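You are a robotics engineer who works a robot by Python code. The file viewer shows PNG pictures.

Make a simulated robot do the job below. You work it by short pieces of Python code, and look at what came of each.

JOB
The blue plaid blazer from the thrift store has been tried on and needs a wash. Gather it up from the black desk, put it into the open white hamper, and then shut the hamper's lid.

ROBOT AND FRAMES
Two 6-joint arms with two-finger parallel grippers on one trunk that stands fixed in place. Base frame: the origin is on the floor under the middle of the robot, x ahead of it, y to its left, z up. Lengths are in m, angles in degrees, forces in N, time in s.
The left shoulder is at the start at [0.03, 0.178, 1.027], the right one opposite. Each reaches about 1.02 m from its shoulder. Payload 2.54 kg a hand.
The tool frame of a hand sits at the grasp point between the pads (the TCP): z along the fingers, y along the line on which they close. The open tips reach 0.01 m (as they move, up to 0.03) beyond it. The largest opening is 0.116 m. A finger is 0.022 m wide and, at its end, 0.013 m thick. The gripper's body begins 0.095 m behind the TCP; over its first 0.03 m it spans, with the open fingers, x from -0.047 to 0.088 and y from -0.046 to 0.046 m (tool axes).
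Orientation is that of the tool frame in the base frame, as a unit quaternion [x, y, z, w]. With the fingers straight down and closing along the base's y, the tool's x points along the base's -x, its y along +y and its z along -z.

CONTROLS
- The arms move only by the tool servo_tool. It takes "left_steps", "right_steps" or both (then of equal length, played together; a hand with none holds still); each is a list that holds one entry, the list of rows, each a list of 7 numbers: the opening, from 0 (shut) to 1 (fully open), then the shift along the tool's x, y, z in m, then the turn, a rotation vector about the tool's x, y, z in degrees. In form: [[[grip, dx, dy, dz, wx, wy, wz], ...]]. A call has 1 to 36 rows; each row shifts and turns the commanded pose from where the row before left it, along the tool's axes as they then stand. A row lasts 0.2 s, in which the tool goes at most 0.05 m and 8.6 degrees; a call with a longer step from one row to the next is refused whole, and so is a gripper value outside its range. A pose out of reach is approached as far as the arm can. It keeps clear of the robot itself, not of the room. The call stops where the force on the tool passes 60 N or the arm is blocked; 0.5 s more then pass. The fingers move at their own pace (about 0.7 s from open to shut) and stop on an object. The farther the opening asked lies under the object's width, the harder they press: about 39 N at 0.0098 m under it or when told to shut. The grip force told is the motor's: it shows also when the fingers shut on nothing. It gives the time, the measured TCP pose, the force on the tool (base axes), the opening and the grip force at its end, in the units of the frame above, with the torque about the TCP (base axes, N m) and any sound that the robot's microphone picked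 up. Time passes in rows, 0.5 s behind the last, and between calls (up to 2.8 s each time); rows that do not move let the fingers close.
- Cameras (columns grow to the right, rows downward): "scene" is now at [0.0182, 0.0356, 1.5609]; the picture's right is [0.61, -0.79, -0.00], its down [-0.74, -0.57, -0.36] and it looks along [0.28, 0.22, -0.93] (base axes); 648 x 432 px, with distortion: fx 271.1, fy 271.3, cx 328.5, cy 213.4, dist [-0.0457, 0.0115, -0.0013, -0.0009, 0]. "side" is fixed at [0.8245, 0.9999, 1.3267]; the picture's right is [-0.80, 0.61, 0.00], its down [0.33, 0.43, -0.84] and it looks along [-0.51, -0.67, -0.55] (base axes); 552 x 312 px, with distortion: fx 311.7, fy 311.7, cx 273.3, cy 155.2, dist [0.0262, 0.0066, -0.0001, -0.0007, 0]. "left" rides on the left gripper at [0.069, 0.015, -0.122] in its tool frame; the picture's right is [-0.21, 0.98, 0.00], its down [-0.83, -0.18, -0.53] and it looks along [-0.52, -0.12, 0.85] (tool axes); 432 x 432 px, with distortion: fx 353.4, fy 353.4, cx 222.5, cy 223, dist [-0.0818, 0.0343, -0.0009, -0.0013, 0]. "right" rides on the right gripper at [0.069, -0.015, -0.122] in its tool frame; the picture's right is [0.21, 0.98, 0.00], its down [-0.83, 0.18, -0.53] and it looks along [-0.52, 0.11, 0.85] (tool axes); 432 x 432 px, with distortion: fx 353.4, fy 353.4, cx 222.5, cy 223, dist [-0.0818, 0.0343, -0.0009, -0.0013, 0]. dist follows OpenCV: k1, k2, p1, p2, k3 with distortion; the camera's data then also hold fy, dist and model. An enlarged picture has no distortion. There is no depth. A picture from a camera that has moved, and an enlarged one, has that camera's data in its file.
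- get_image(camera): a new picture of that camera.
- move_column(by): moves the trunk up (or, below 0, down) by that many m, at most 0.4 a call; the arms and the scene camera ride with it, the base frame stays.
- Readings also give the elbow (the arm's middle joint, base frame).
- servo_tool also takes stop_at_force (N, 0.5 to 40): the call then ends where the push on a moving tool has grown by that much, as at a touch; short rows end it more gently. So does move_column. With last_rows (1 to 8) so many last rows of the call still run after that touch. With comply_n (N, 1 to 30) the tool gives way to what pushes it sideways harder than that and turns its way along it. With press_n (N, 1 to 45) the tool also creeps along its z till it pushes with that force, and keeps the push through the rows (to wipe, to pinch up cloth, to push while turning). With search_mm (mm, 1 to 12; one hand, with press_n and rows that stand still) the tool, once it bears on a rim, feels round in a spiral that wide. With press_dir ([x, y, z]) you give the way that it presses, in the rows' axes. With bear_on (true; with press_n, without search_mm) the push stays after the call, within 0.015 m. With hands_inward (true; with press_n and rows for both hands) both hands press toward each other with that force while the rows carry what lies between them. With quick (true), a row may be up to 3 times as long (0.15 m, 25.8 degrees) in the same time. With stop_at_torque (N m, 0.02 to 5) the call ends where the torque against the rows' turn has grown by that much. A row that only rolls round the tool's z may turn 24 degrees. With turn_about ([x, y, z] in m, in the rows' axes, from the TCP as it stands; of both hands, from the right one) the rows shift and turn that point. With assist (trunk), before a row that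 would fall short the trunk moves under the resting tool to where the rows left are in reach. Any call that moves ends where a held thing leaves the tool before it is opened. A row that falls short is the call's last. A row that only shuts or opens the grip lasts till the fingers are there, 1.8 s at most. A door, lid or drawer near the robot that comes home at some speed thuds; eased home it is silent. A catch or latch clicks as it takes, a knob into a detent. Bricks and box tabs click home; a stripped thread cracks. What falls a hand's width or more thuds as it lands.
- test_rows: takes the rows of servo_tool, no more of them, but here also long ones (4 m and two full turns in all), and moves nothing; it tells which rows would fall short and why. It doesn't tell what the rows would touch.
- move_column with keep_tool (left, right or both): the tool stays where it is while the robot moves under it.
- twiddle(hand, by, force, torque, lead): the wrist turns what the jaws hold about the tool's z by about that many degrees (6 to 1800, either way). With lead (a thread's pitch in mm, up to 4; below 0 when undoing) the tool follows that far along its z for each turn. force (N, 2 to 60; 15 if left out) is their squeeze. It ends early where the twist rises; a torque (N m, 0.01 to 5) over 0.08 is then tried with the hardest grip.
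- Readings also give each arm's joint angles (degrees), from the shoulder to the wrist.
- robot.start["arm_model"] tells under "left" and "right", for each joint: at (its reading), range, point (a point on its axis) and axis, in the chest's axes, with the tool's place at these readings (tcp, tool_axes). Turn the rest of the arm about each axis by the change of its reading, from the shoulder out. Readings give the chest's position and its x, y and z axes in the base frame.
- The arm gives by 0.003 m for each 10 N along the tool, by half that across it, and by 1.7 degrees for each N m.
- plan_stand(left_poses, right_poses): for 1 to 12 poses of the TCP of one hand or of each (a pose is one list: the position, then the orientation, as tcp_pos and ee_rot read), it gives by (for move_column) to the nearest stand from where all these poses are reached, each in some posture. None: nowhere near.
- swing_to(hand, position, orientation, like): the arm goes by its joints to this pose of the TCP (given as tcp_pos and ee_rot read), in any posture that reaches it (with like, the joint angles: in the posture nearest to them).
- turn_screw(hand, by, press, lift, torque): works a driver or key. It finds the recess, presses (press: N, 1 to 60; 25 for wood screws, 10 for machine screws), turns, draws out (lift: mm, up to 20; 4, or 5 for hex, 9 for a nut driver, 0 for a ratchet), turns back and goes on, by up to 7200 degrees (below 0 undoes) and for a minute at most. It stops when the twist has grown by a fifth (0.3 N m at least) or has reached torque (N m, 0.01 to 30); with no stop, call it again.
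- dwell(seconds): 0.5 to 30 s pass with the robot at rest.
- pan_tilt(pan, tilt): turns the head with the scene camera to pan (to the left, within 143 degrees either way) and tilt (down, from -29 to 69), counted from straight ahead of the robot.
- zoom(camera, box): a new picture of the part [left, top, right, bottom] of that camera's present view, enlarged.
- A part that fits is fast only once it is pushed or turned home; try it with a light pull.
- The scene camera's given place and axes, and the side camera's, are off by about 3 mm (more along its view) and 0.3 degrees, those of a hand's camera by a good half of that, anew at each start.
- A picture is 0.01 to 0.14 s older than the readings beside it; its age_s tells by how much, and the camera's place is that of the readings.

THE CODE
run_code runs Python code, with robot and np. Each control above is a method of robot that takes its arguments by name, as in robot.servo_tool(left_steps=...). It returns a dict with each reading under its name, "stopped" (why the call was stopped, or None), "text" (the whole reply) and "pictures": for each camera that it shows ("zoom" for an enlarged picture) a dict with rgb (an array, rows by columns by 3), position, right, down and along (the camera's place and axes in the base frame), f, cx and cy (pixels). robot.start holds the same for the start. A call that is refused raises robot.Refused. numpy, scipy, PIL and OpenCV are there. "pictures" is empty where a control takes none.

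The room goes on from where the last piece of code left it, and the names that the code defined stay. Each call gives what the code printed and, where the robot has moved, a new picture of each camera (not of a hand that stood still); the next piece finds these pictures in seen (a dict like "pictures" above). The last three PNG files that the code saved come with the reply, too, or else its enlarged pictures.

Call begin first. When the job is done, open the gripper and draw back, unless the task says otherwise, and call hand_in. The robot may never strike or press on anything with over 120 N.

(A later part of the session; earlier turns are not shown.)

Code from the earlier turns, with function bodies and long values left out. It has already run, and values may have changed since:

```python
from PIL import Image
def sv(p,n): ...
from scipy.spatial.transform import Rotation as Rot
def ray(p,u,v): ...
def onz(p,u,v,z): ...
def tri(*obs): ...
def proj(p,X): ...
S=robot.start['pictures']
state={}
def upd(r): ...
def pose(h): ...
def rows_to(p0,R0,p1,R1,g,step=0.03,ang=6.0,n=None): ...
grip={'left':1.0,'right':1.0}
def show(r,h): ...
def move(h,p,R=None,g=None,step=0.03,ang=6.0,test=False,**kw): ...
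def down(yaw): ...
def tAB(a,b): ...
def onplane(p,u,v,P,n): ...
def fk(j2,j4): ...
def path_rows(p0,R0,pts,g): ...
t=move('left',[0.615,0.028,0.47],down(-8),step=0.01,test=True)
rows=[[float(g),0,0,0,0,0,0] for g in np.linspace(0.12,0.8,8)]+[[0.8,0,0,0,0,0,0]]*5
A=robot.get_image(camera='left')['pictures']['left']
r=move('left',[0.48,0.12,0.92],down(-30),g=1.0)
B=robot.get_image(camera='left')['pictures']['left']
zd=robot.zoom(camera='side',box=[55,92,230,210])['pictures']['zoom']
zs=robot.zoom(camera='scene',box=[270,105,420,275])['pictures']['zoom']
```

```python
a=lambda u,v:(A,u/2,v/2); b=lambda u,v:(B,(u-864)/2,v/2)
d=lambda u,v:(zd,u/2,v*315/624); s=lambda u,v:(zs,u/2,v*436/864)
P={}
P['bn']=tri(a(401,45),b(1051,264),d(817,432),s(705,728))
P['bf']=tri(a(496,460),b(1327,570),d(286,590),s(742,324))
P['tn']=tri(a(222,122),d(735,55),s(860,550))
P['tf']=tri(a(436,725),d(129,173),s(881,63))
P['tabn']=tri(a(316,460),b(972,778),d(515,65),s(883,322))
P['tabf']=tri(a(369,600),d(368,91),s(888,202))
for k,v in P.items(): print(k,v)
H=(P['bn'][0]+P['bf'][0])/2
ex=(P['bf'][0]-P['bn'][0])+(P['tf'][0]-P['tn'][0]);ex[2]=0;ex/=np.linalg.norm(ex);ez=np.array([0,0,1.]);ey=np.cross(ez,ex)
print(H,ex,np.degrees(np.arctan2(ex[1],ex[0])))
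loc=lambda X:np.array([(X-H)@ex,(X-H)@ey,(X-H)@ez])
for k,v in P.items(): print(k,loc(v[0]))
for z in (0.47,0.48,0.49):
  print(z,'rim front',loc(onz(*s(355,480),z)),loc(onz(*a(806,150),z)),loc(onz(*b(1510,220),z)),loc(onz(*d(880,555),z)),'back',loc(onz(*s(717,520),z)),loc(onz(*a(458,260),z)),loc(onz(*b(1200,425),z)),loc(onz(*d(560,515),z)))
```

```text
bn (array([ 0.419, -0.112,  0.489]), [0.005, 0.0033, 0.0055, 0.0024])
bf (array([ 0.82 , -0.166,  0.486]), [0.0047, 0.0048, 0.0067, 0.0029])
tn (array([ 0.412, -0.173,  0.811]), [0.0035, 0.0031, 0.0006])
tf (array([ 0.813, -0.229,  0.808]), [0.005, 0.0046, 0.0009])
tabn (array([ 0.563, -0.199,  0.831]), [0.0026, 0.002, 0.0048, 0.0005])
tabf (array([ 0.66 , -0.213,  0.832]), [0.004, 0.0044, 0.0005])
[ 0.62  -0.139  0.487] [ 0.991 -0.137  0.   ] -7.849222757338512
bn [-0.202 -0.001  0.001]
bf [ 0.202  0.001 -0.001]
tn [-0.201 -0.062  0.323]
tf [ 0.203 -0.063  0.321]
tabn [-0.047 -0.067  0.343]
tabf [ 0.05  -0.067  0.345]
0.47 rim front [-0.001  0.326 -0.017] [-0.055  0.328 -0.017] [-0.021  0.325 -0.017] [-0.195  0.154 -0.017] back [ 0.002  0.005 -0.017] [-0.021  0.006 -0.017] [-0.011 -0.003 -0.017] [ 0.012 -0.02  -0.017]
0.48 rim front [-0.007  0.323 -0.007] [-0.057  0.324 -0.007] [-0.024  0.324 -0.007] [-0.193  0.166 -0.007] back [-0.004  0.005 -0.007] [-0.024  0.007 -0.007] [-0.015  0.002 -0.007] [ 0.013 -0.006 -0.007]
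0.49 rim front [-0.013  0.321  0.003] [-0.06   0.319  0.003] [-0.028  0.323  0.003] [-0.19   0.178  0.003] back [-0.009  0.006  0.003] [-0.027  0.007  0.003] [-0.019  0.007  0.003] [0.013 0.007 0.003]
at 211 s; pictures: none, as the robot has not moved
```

```python
H=np.array([H[0],H[1],0.489]);LT=0.351;XO=-0.02;yaw=np.degrees(np.arctan2(ex[1],ex[0]))
LEAN=18
def toolR(th,lean=LEAN):
    R=Rot.from_rotvec(-np.radians(th)*ex)*down(yaw)
    return R*Rot.from_euler('y',-lean,degrees=True)
print(toolR(27).as_matrix())
def tip(w): return 0.028-0.018*(w/0.116)**2
def lidpose(phi,D=0.036):
    th=np.interp(phi,[0,50,60,75,90,101],[27,27,24,14,3,0])
    gam=np.radians(90-th-phi)
    w=max(0.032,min(0.112,D*np.tan(max(gam,0))+0.014/np.cos(gam)+0.012))
    e=np.cos(np.radians(phi))*ey+np.sin(np.radians(phi))*ez
    n=np.sin(np.radians(phi))*ey-np.cos(np.radians(phi))*ez   # underside
    T=H+XO*ex+LT*e
    R=toolR(th);M=R.as_matrix()
    off=np.interp(phi,[80,101],[w/2,0.0])   # centred at first, then on the front pad
    p=T-off*M[:,1]+(D-tip(w))*M[:,2]
    return p,R,w/0.116
for phi in (101,90,75,60,45,30,15,0): 
    p,R,g=lidpose(phi);print(phi,p,round(g*0.116,3),'wrist',p-0.245*R.as_matrix()[:,2])
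```

```text
[[-0.961  0.122  0.247]
 [-0.009  0.883 -0.47 ]
 [-0.275 -0.454 -0.847]]
101 [ 0.593 -0.203  0.825] 0.032 wrist [ 0.518 -0.193  1.058]
90 [ 0.601 -0.146  0.832] 0.032 wrist [ 0.528 -0.123  1.064]
75 [ 0.613 -0.064  0.823] 0.032 wrist [0.545 0.002 1.049]
60 [0.624 0.019 0.791] 0.032 wrist [0.562 0.123 1.004]
45 [0.634 0.088 0.737] 0.038 wrist [0.573 0.203 0.945]
30 [0.641 0.136 0.666] 0.052 wrist [0.58  0.251 0.874]
15 [0.645 0.16  0.584] 0.073 wrist [0.585 0.275 0.791]
0 [0.647 0.15  0.493] 0.112 wrist [0.586 0.265 0.701]
at 211 s; pictures: none, as the robot has not moved
```

```python
pS,RS,gS=lidpose(101)
r=upd(robot.move_column(by=-0.015))
r=move('left',[0.53,0.02,0.94],toolR(0,9),g=0.55)
r=move('left',pS+[0,0,0.075],RS,g=0.55,step=0.025)
def seq_rows(p0,R0,seq):
    rows=[]
    for p,R,g in seq:
        rows.append([float(g),*map(float,R0.inv().apply(p-p0)),*map(float,np.degrees((R0.inv()*R).as_rotvec()))]);p0,R0=p,R
    return rows
seq=[lidpose(f) for f in np.linspace(101,-1,30)]
print(robot.test_rows(left_steps=[seq_rows(*pose('left'),seq)])['text'],state['trunk travel left (down, up)'],state['chest position'])
zs=robot.zoom(camera='scene',box=[330,90,450,210])['pictures']['zoom'];sv(zs,'a.png')
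```

```text
t 213.7 stop None left [0.529 0.019 0.94 ] [0.071, 0.994, -0.002, 0.079] F [0.1, 0.3, 0.3] w 0.064 gf 0.0 elb [0.1082, 0.1534, 1.3106] J [-18.7, 13.1, 0.0, 112.1, -2.1, 81.0, 10.8]
t 216.4 stop None left [ 0.591 -0.204  0.897] [0.067, 0.985, -0.011, 0.156] F [0.3, 0.3, -0.4] w 0.064 gf 0.1 elb [0.1936, 0.0537, 1.2528] J [-37.3, 35.3, 0.0, 111.3, -9.0, 74.3, 30.9]
every row is in reach [-0.01, 0.53] [0.0021, -0.0009, 0.9627]
at 216 s; pictures: scene, right, left, side, a.png
```

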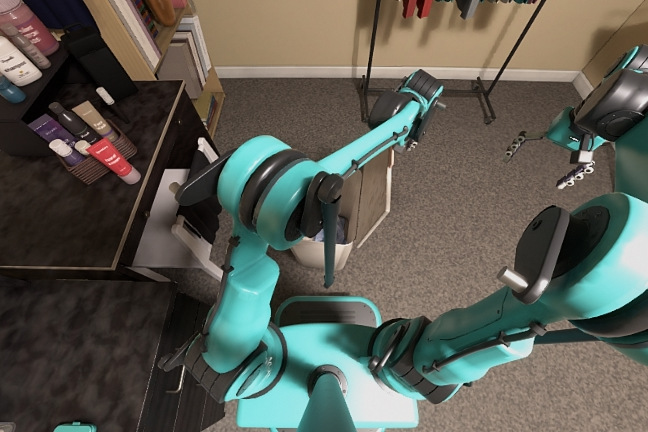

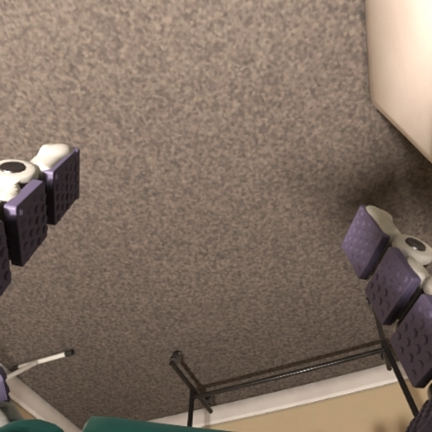

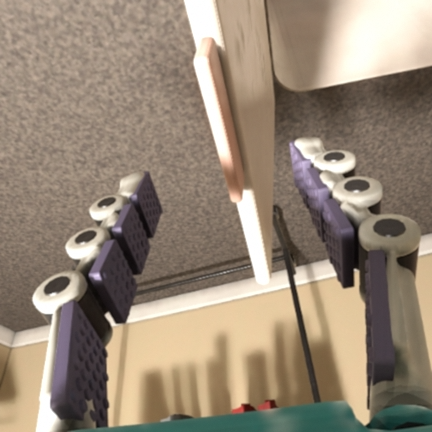

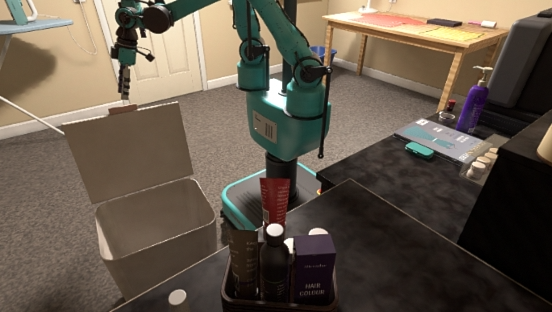

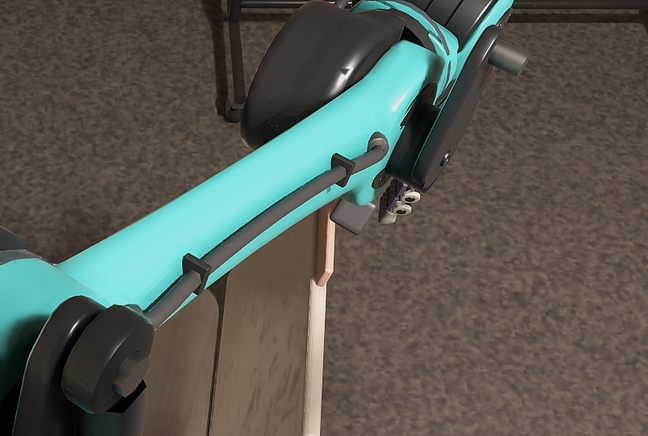

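```python
C=seen['left'];print(proj(C,P['tabn'][0]),proj(C,P['tabf'][0]),proj(C,P['tf'][0]))
r=move('left',pS+0.002*ey,RS,g=0.55,step=0.006,stop_at_force=4)
zd=robot.zoom(camera='side',box=[70,60,190,150])['pictures']['zoom'];sv(zd,'b.png')
```

```text
[201.764  64.159] [237.715 204.498] [264.351 284.095]
t 219.7 stop None left [ 0.598 -0.201  0.829] [0.067, 0.985, -0.011, 0.156] F [0.0, -0.5, -0.1] w 0.064 gf 0.1 elb [0.2141, 0.0402, 1.233] J [-36.8, 40.9, 0.0, 120.7, -8.9, 74.1, 30.3]
at 220 s; pictures: scene, left, side, b.png
```

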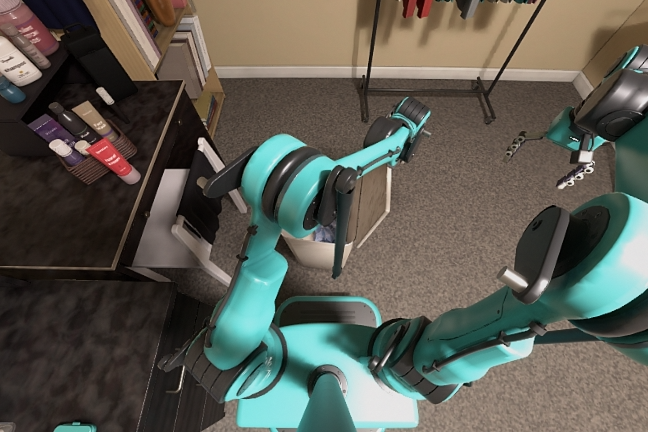

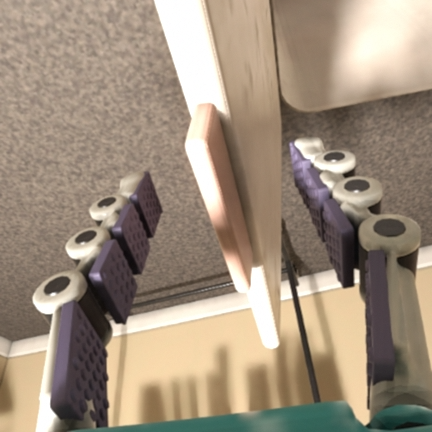

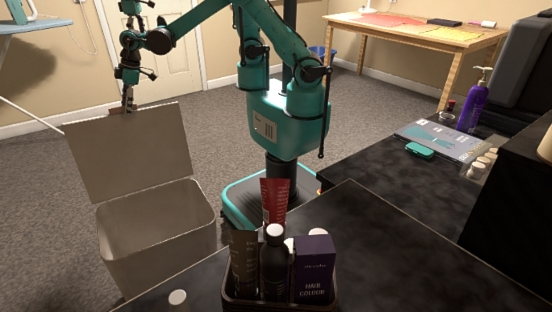

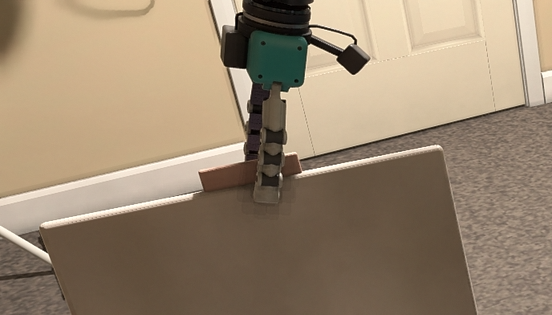

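```python
rows=[[0.45,0,0,0,0,0,0],[0.35,0,0,0,0,0,0],[gS,0,0,0,0,0,0],[gS,0,0,0,0,0,0]]
r=upd(robot.servo_tool(left_steps=[rows]));show(r,'left')
seq=[lidpose(f) for f in np.linspace(100,65,20)]
r=upd(robot.servo_tool(left_steps=[seq_rows(*pose('left'),seq)],stop_at_force=10));show(r,'left');grip['left']=seq[-1][2]
zd=robot.zoom(camera='side',box=[40,60,260,260])['pictures']['zoom'];sv(zd,'b.png')
```

```text
t 221.5 stop None left [ 0.598 -0.2    0.828] [0.067, 0.985, -0.011, 0.157] F [-0.5, 0.5, -0.2] w 0.032 gf 0.2 elb [0.2141, 0.0402, 1.233] J [-36.9, 40.9, 0.0, 120.9, -9.2, 74.0, 30.4]
t 230.1 stop None left [ 0.622 -0.008  0.804] [0.04, 0.971, -0.189, 0.144] F [0.5, 1.4, -0.1] w 0.032 gf 0.4 elb [0.2306, 0.1434, 1.2551] J [-10.0, 34.7, 0.0, 134.9, 20.1, 70.9, 1.9]
at 230 s; pictures: scene, left, side, b.png
```

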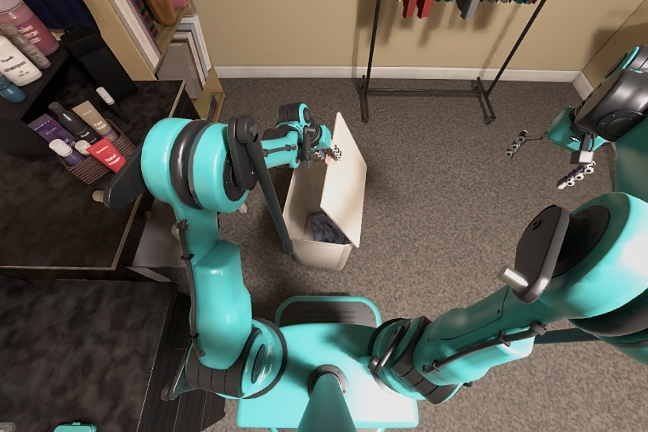

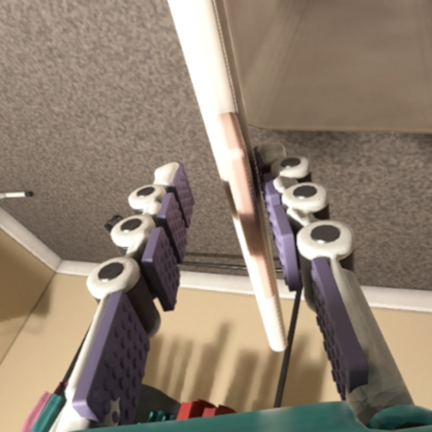

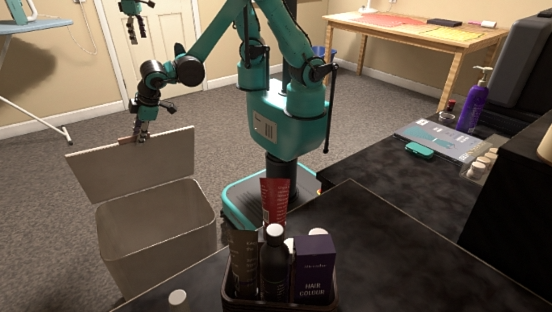

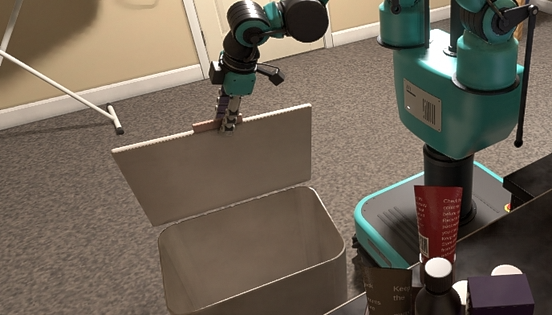

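```python
seq=[lidpose(f,D=0.036+0.004*min(1,(65-f)/20)) for f in np.linspace(63,25,22)]
r=upd(robot.servo_tool(left_steps=[seq_rows(*pose('left'),seq)],stop_at_force=10));show(r,'left');grip['left']=seq[-1][2]
zd=robot.zoom(camera='side',box=[60,120,240,280])['pictures']['zoom'];sv(zd,'b.png')
```

```text
t 240.0 stop None left [0.641 0.145 0.638] [0.028, 0.961, -0.24, 0.132] F [1.9, 2.0, -1.4] w 0.0614 gf 1.1 elb [0.3346, 0.2242, 1.1413] J [8.5, 60.3, 0.0, 152.9, 30.6, 80.1, -14.6]
at 240 s; pictures: scene, left, side, b.png
```

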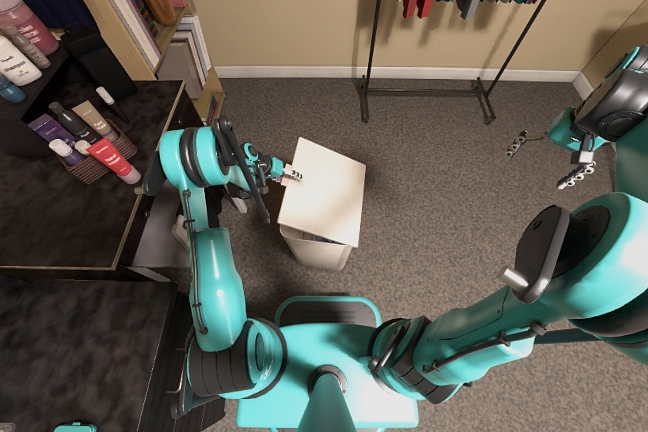

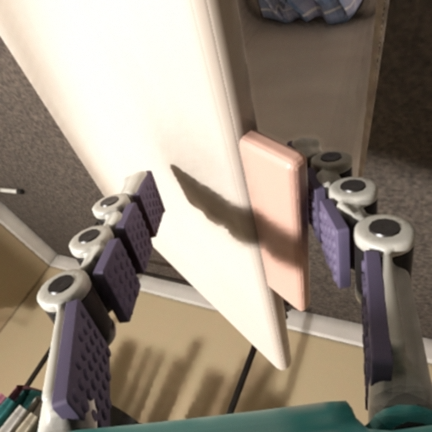

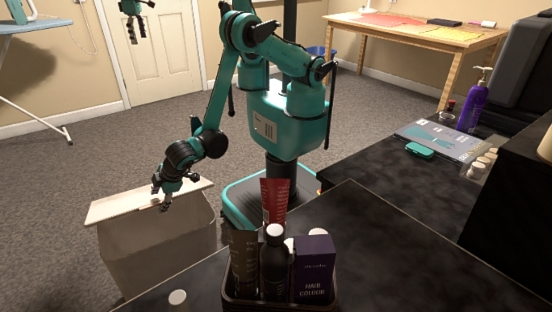

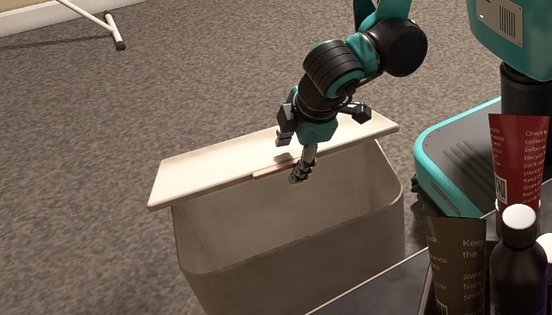

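```python
seq=[lidpose(f,D=0.040) for f in np.linspace(24,5,16)]
r=upd(robot.servo_tool(left_steps=[seq_rows(*pose('left'),seq)],stop_at_force=10));show(r,'left');grip['left']=seq[-1][2]
zd=robot.zoom(camera='side',box=[70,150,240,290])['pictures']['zoom'];sv(zd,'b.png')
```

```text
t 245.3 stop None left [0.648 0.153 0.519] [0.029, 0.961, -0.24, 0.136] F [-0.9, 5.2, -0.4] w 0.103 gf 2.9 elb [0.3724, 0.233, 1.0347] J [9.2, 78.4, 0.0, 159.2, 30.7, 80.0, -15.4]
at 245 s; pictures: scene, left, side, b.png
```

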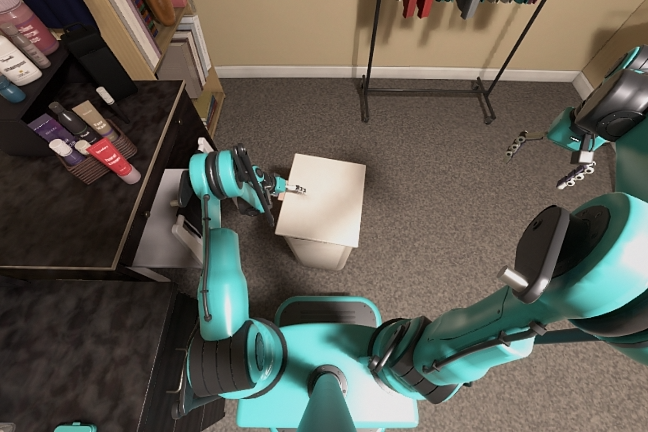

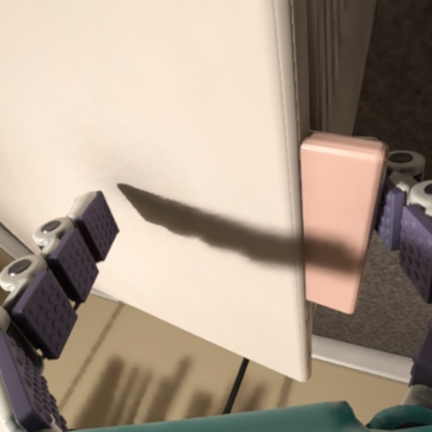

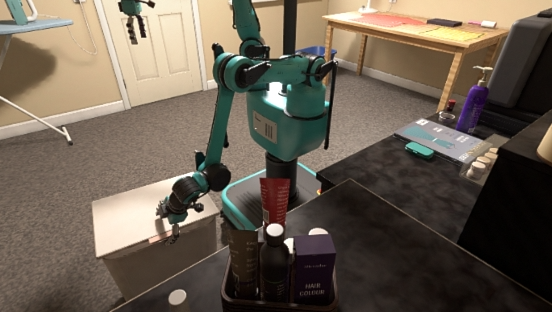

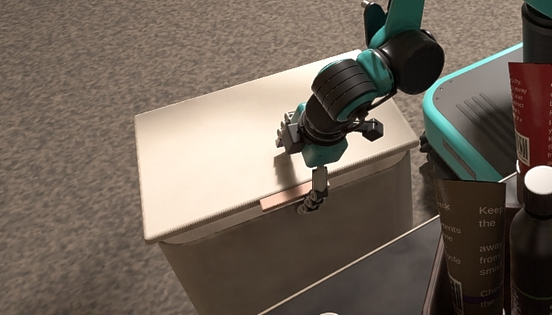

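```python
seq=[lidpose(f,D=D) for f,D in zip(np.linspace(4.5,0,12),np.linspace(0.040,0.036,12))]
pl,Rl,gl=seq[-1]
seq+=[(pl+ey*0.001*i,Rl,gl) for i in range(1,13)]
rows=seq_rows(*pose('left'),seq)
print(robot.test_rows(left_steps=[rows])['text'])
r=upd(robot.servo_tool(left_steps=[rows],stop_at_force=10));show(r,'left');grip['left']=gl;print(r['text'])
zd=robot.zoom(camera='side',box=[70,150,240,290])['pictures']['zoom'];sv(zd,'b.png')
```

```text
every row is in reach
t 250.3 stop None left [0.648 0.16  0.492] [0.029, 0.96, -0.24, 0.139] F [-0.5, -0.8, 1.1] w 0.1116 gf 0.1 elb [0.3766, 0.2385, 1.0087] J [9.8, 82.5, 0.0, 160.0, 30.8, 80.1, -16.0]
time: 250.3
left_tcp_pos: [0.6482, 0.1595, 0.4922]
left_ee_rot: [0.029, 0.96, -0.24, 0.139]
left_force: [-0.5, -0.8, 1.1]
left_wrist_torque: [0.04, 0.01, -0.03]
left_width: 0.1116
left_grasp_force: 0.1
left_joint angles: [9.8, 82.5, 0.0, 160.0, 30.8, 80.1, -16.0]
left_elbow: [0.3766, 0.2385, 1.0087]
right_tcp_pos: [0.4191, -0.4846, 1.0012]
right_ee_rot: [0.3, 0.954, -0.001, 0.0]
right_force: [-0.1, -0.1, 0.6]
right_wrist_torque: [0.01, 0.01, 0.02]
right_width: 0.1159
right_grasp_force: 0.0
right_joint angles: [38.5, 11.7, 0.0, 100.9, 0.2, 89.8, -3.6]
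right_elbow: [0.0858, -0.2224, 1.3097]
left joints allow a turn about the tool's z of: [150.0, -180.0]
trunk travel left (down, up): [-0.01, 0.53]
chest position: [0.0034, 0.0007, 0.9625]
chest axes: [[1.0, 0.0, -0.0031], [0.0, 1.0, 0.0005], [0.0031, -0.0005, 1.0]]
head pan, tilt: [0.1, 62.1]
stops so far: 1
at 250 s; pictures: scene, left, side, b.png
```

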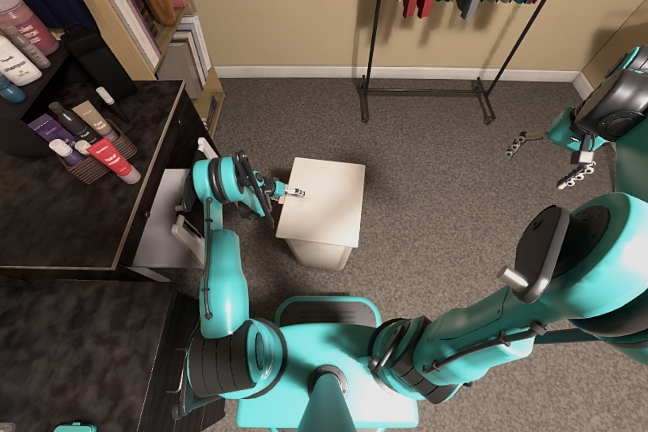

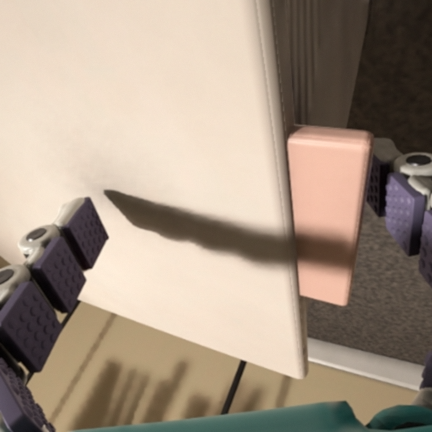

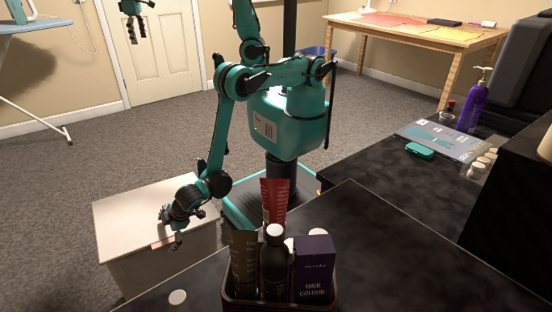

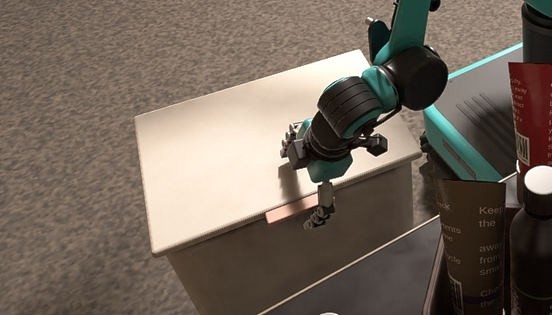

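```python
p,R=pose('left');M=R.as_matrix()
r=move('left',p-0.06*M[:,2]+0.008*ey,R,step=0.008)
r=move('left',[0.58,0.20,0.72],down(-8),g=1.0,step=0.02)
r=move('left',[0.47,0.26,0.95],down(0),g=1.0,step=0.025)
r=upd(robot.move_column(by=0.06))
zd=robot.zoom(camera='side',box=[70,150,250,300])['pictures']['zoom'];sv(zd,'b.png')
zs=robot.zoom(camera='scene',box=[250,130,400,285])['pictures']['zoom'];sv(zs,'a.png')
zd2=robot.zoom(camera='side',box=[300,60,530,260])['pictures']['zoom'];sv(zd2,'c.png')
```

```text
t 252.4 stop None left [0.635 0.196 0.544] [0.029, 0.96, -0.24, 0.139] F [0.3, 0.2, 0.9] w 0.1116 gf 0.1 elb [0.3598, 0.2602, 1.0607] J [13.8, 74.2, 0.0, 159.2, 31.4, 82.1, -19.4]
t 255.0 stop None left [0.578 0.201 0.72 ] [0.07, 0.998, -0.001, 0.0] F [0.1, -0.1, 0.1] w 0.1158 gf 0.0 elb [0.2715, 0.1868, 1.2209] J [2.5, 43.4, 0.0, 141.1, 0.2, 90.0, -10.5]
t 257.9 stop None left [0.473 0.258 0.951] [0.003, 1.0, 0.0, 0.0] F [-0.2, 1.0, 0.2] w 0.1158 gf 0.1 elb [0.0712, 0.1847, 1.3145] J [10.3, 6.8, 0.0, 111.0, -0.1, 89.9, -10.6]
at 259 s; pictures: scene, right, left, side, b.png, a.png, c.png
```

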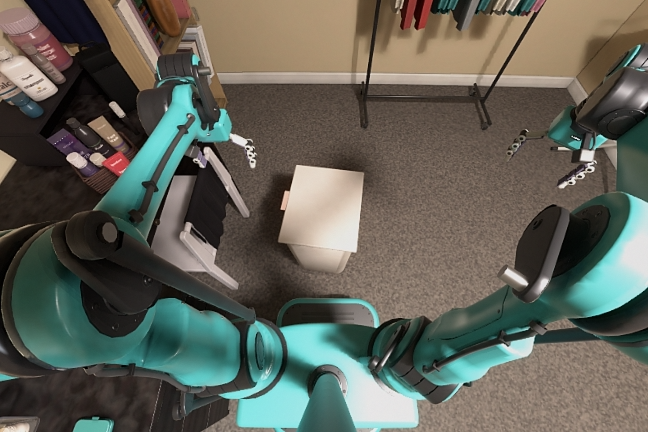

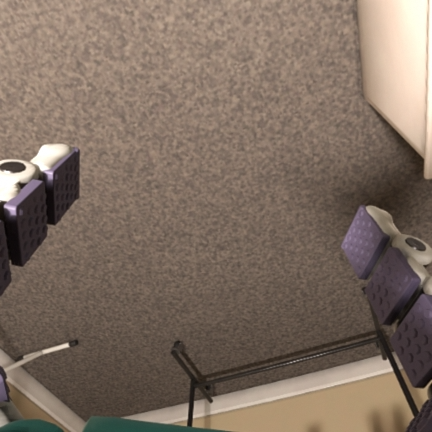

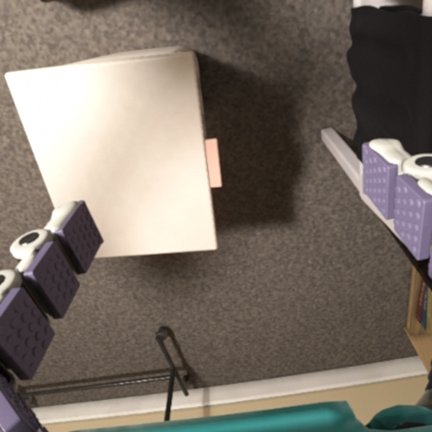

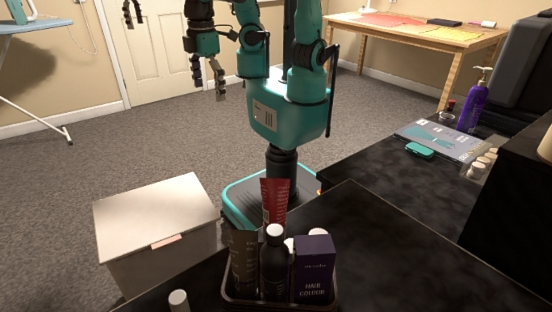

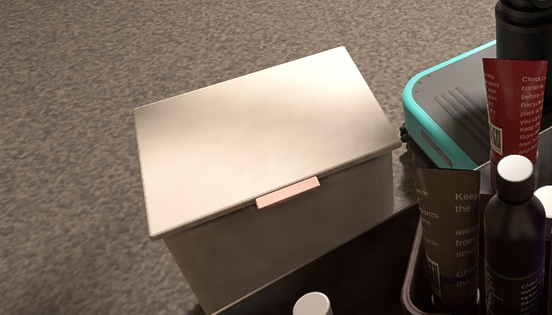

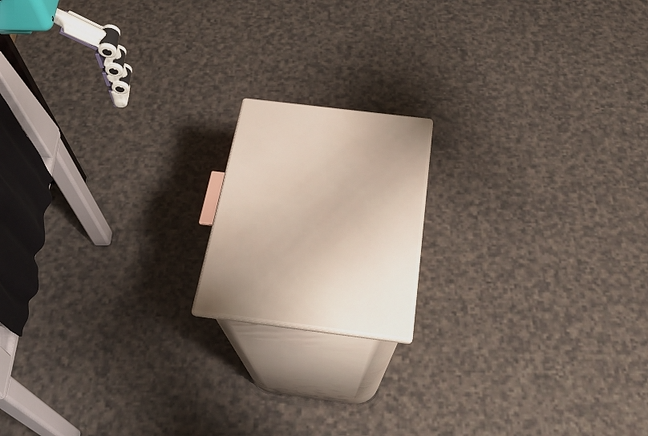

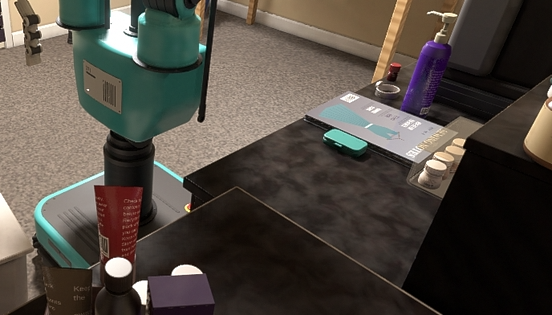

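```python
for n,o1,o2 in [('hinge near',(412,342),(344,46)),('hinge far',(432,120),(134,109)),('front near',(193,313),(399,139)),('front far',(244,99),(150,235))]:
    x,e=tri((zs,*o1),(zd,*o2));print(n,x,loc(x),e)
now=robot.get_image(camera='side')['pictures']['side']['rgb']
Image.fromarray(np.vstack([S['side']['rgb'],now])).resize((1104,1248),Image.LANCZOS).save('a.png')
```

```text
hinge near [ 0.421 -0.116  0.497] [-0.2   -0.005  0.008] [0.0019, 0.0019]
hinge far [ 0.822 -0.169  0.498] [ 0.205 -0.002  0.009] [0.0014, 0.0014]
front near [0.466 0.209 0.503] [-0.2    0.324  0.014] [0.0043, 0.0043]
front far [0.866 0.157 0.501] [0.203 0.327 0.012] [0.0019, 0.0019]
at 259 s; pictures: a.png
```

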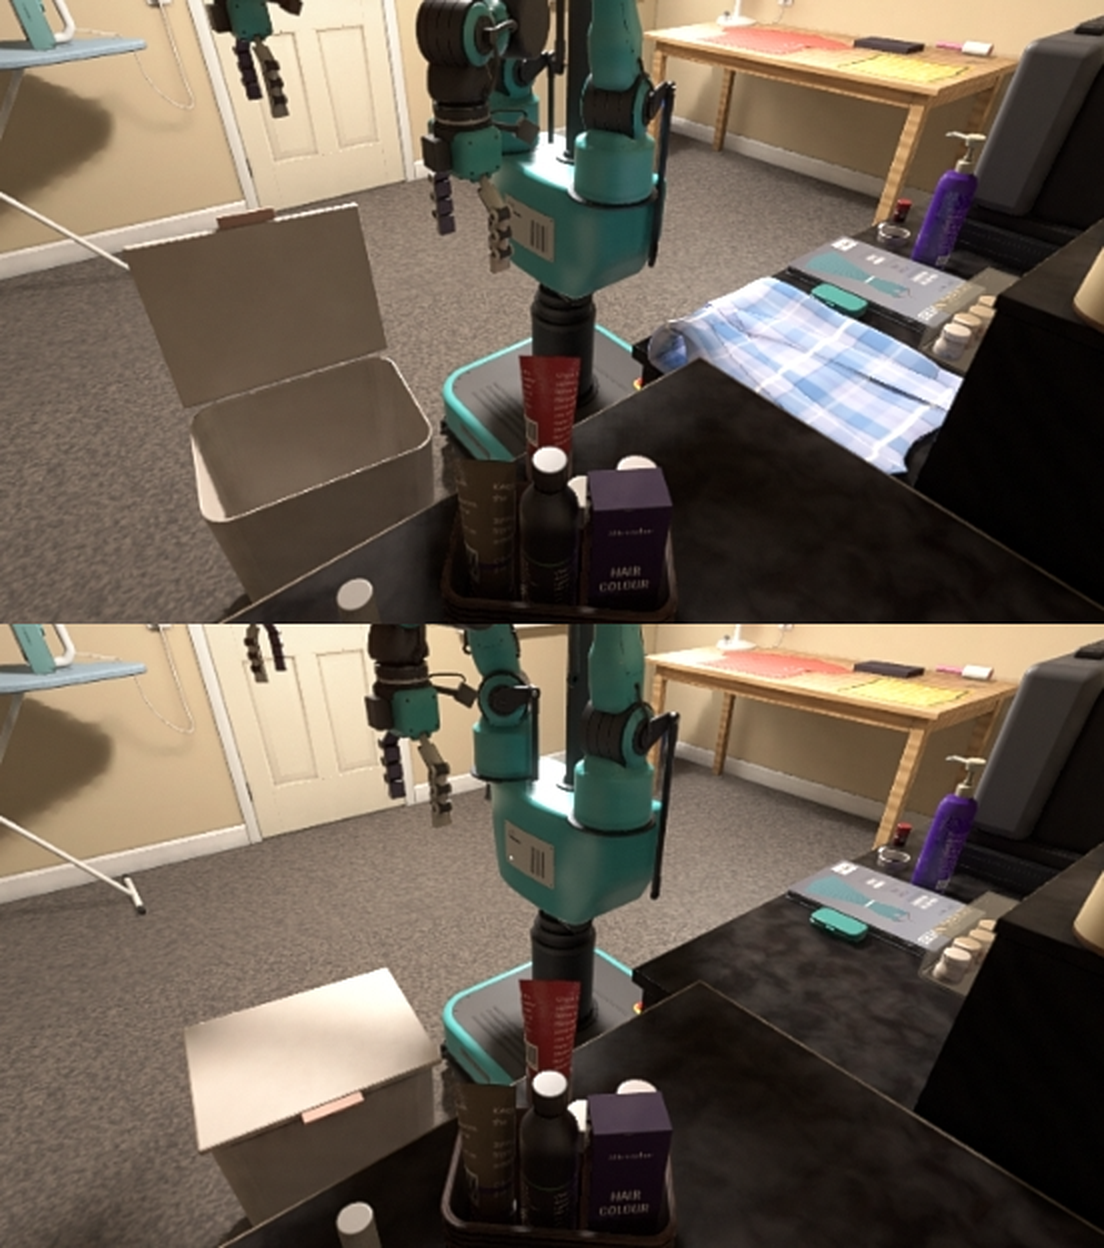

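Request:
hand_in()

```text
Handed in.
```

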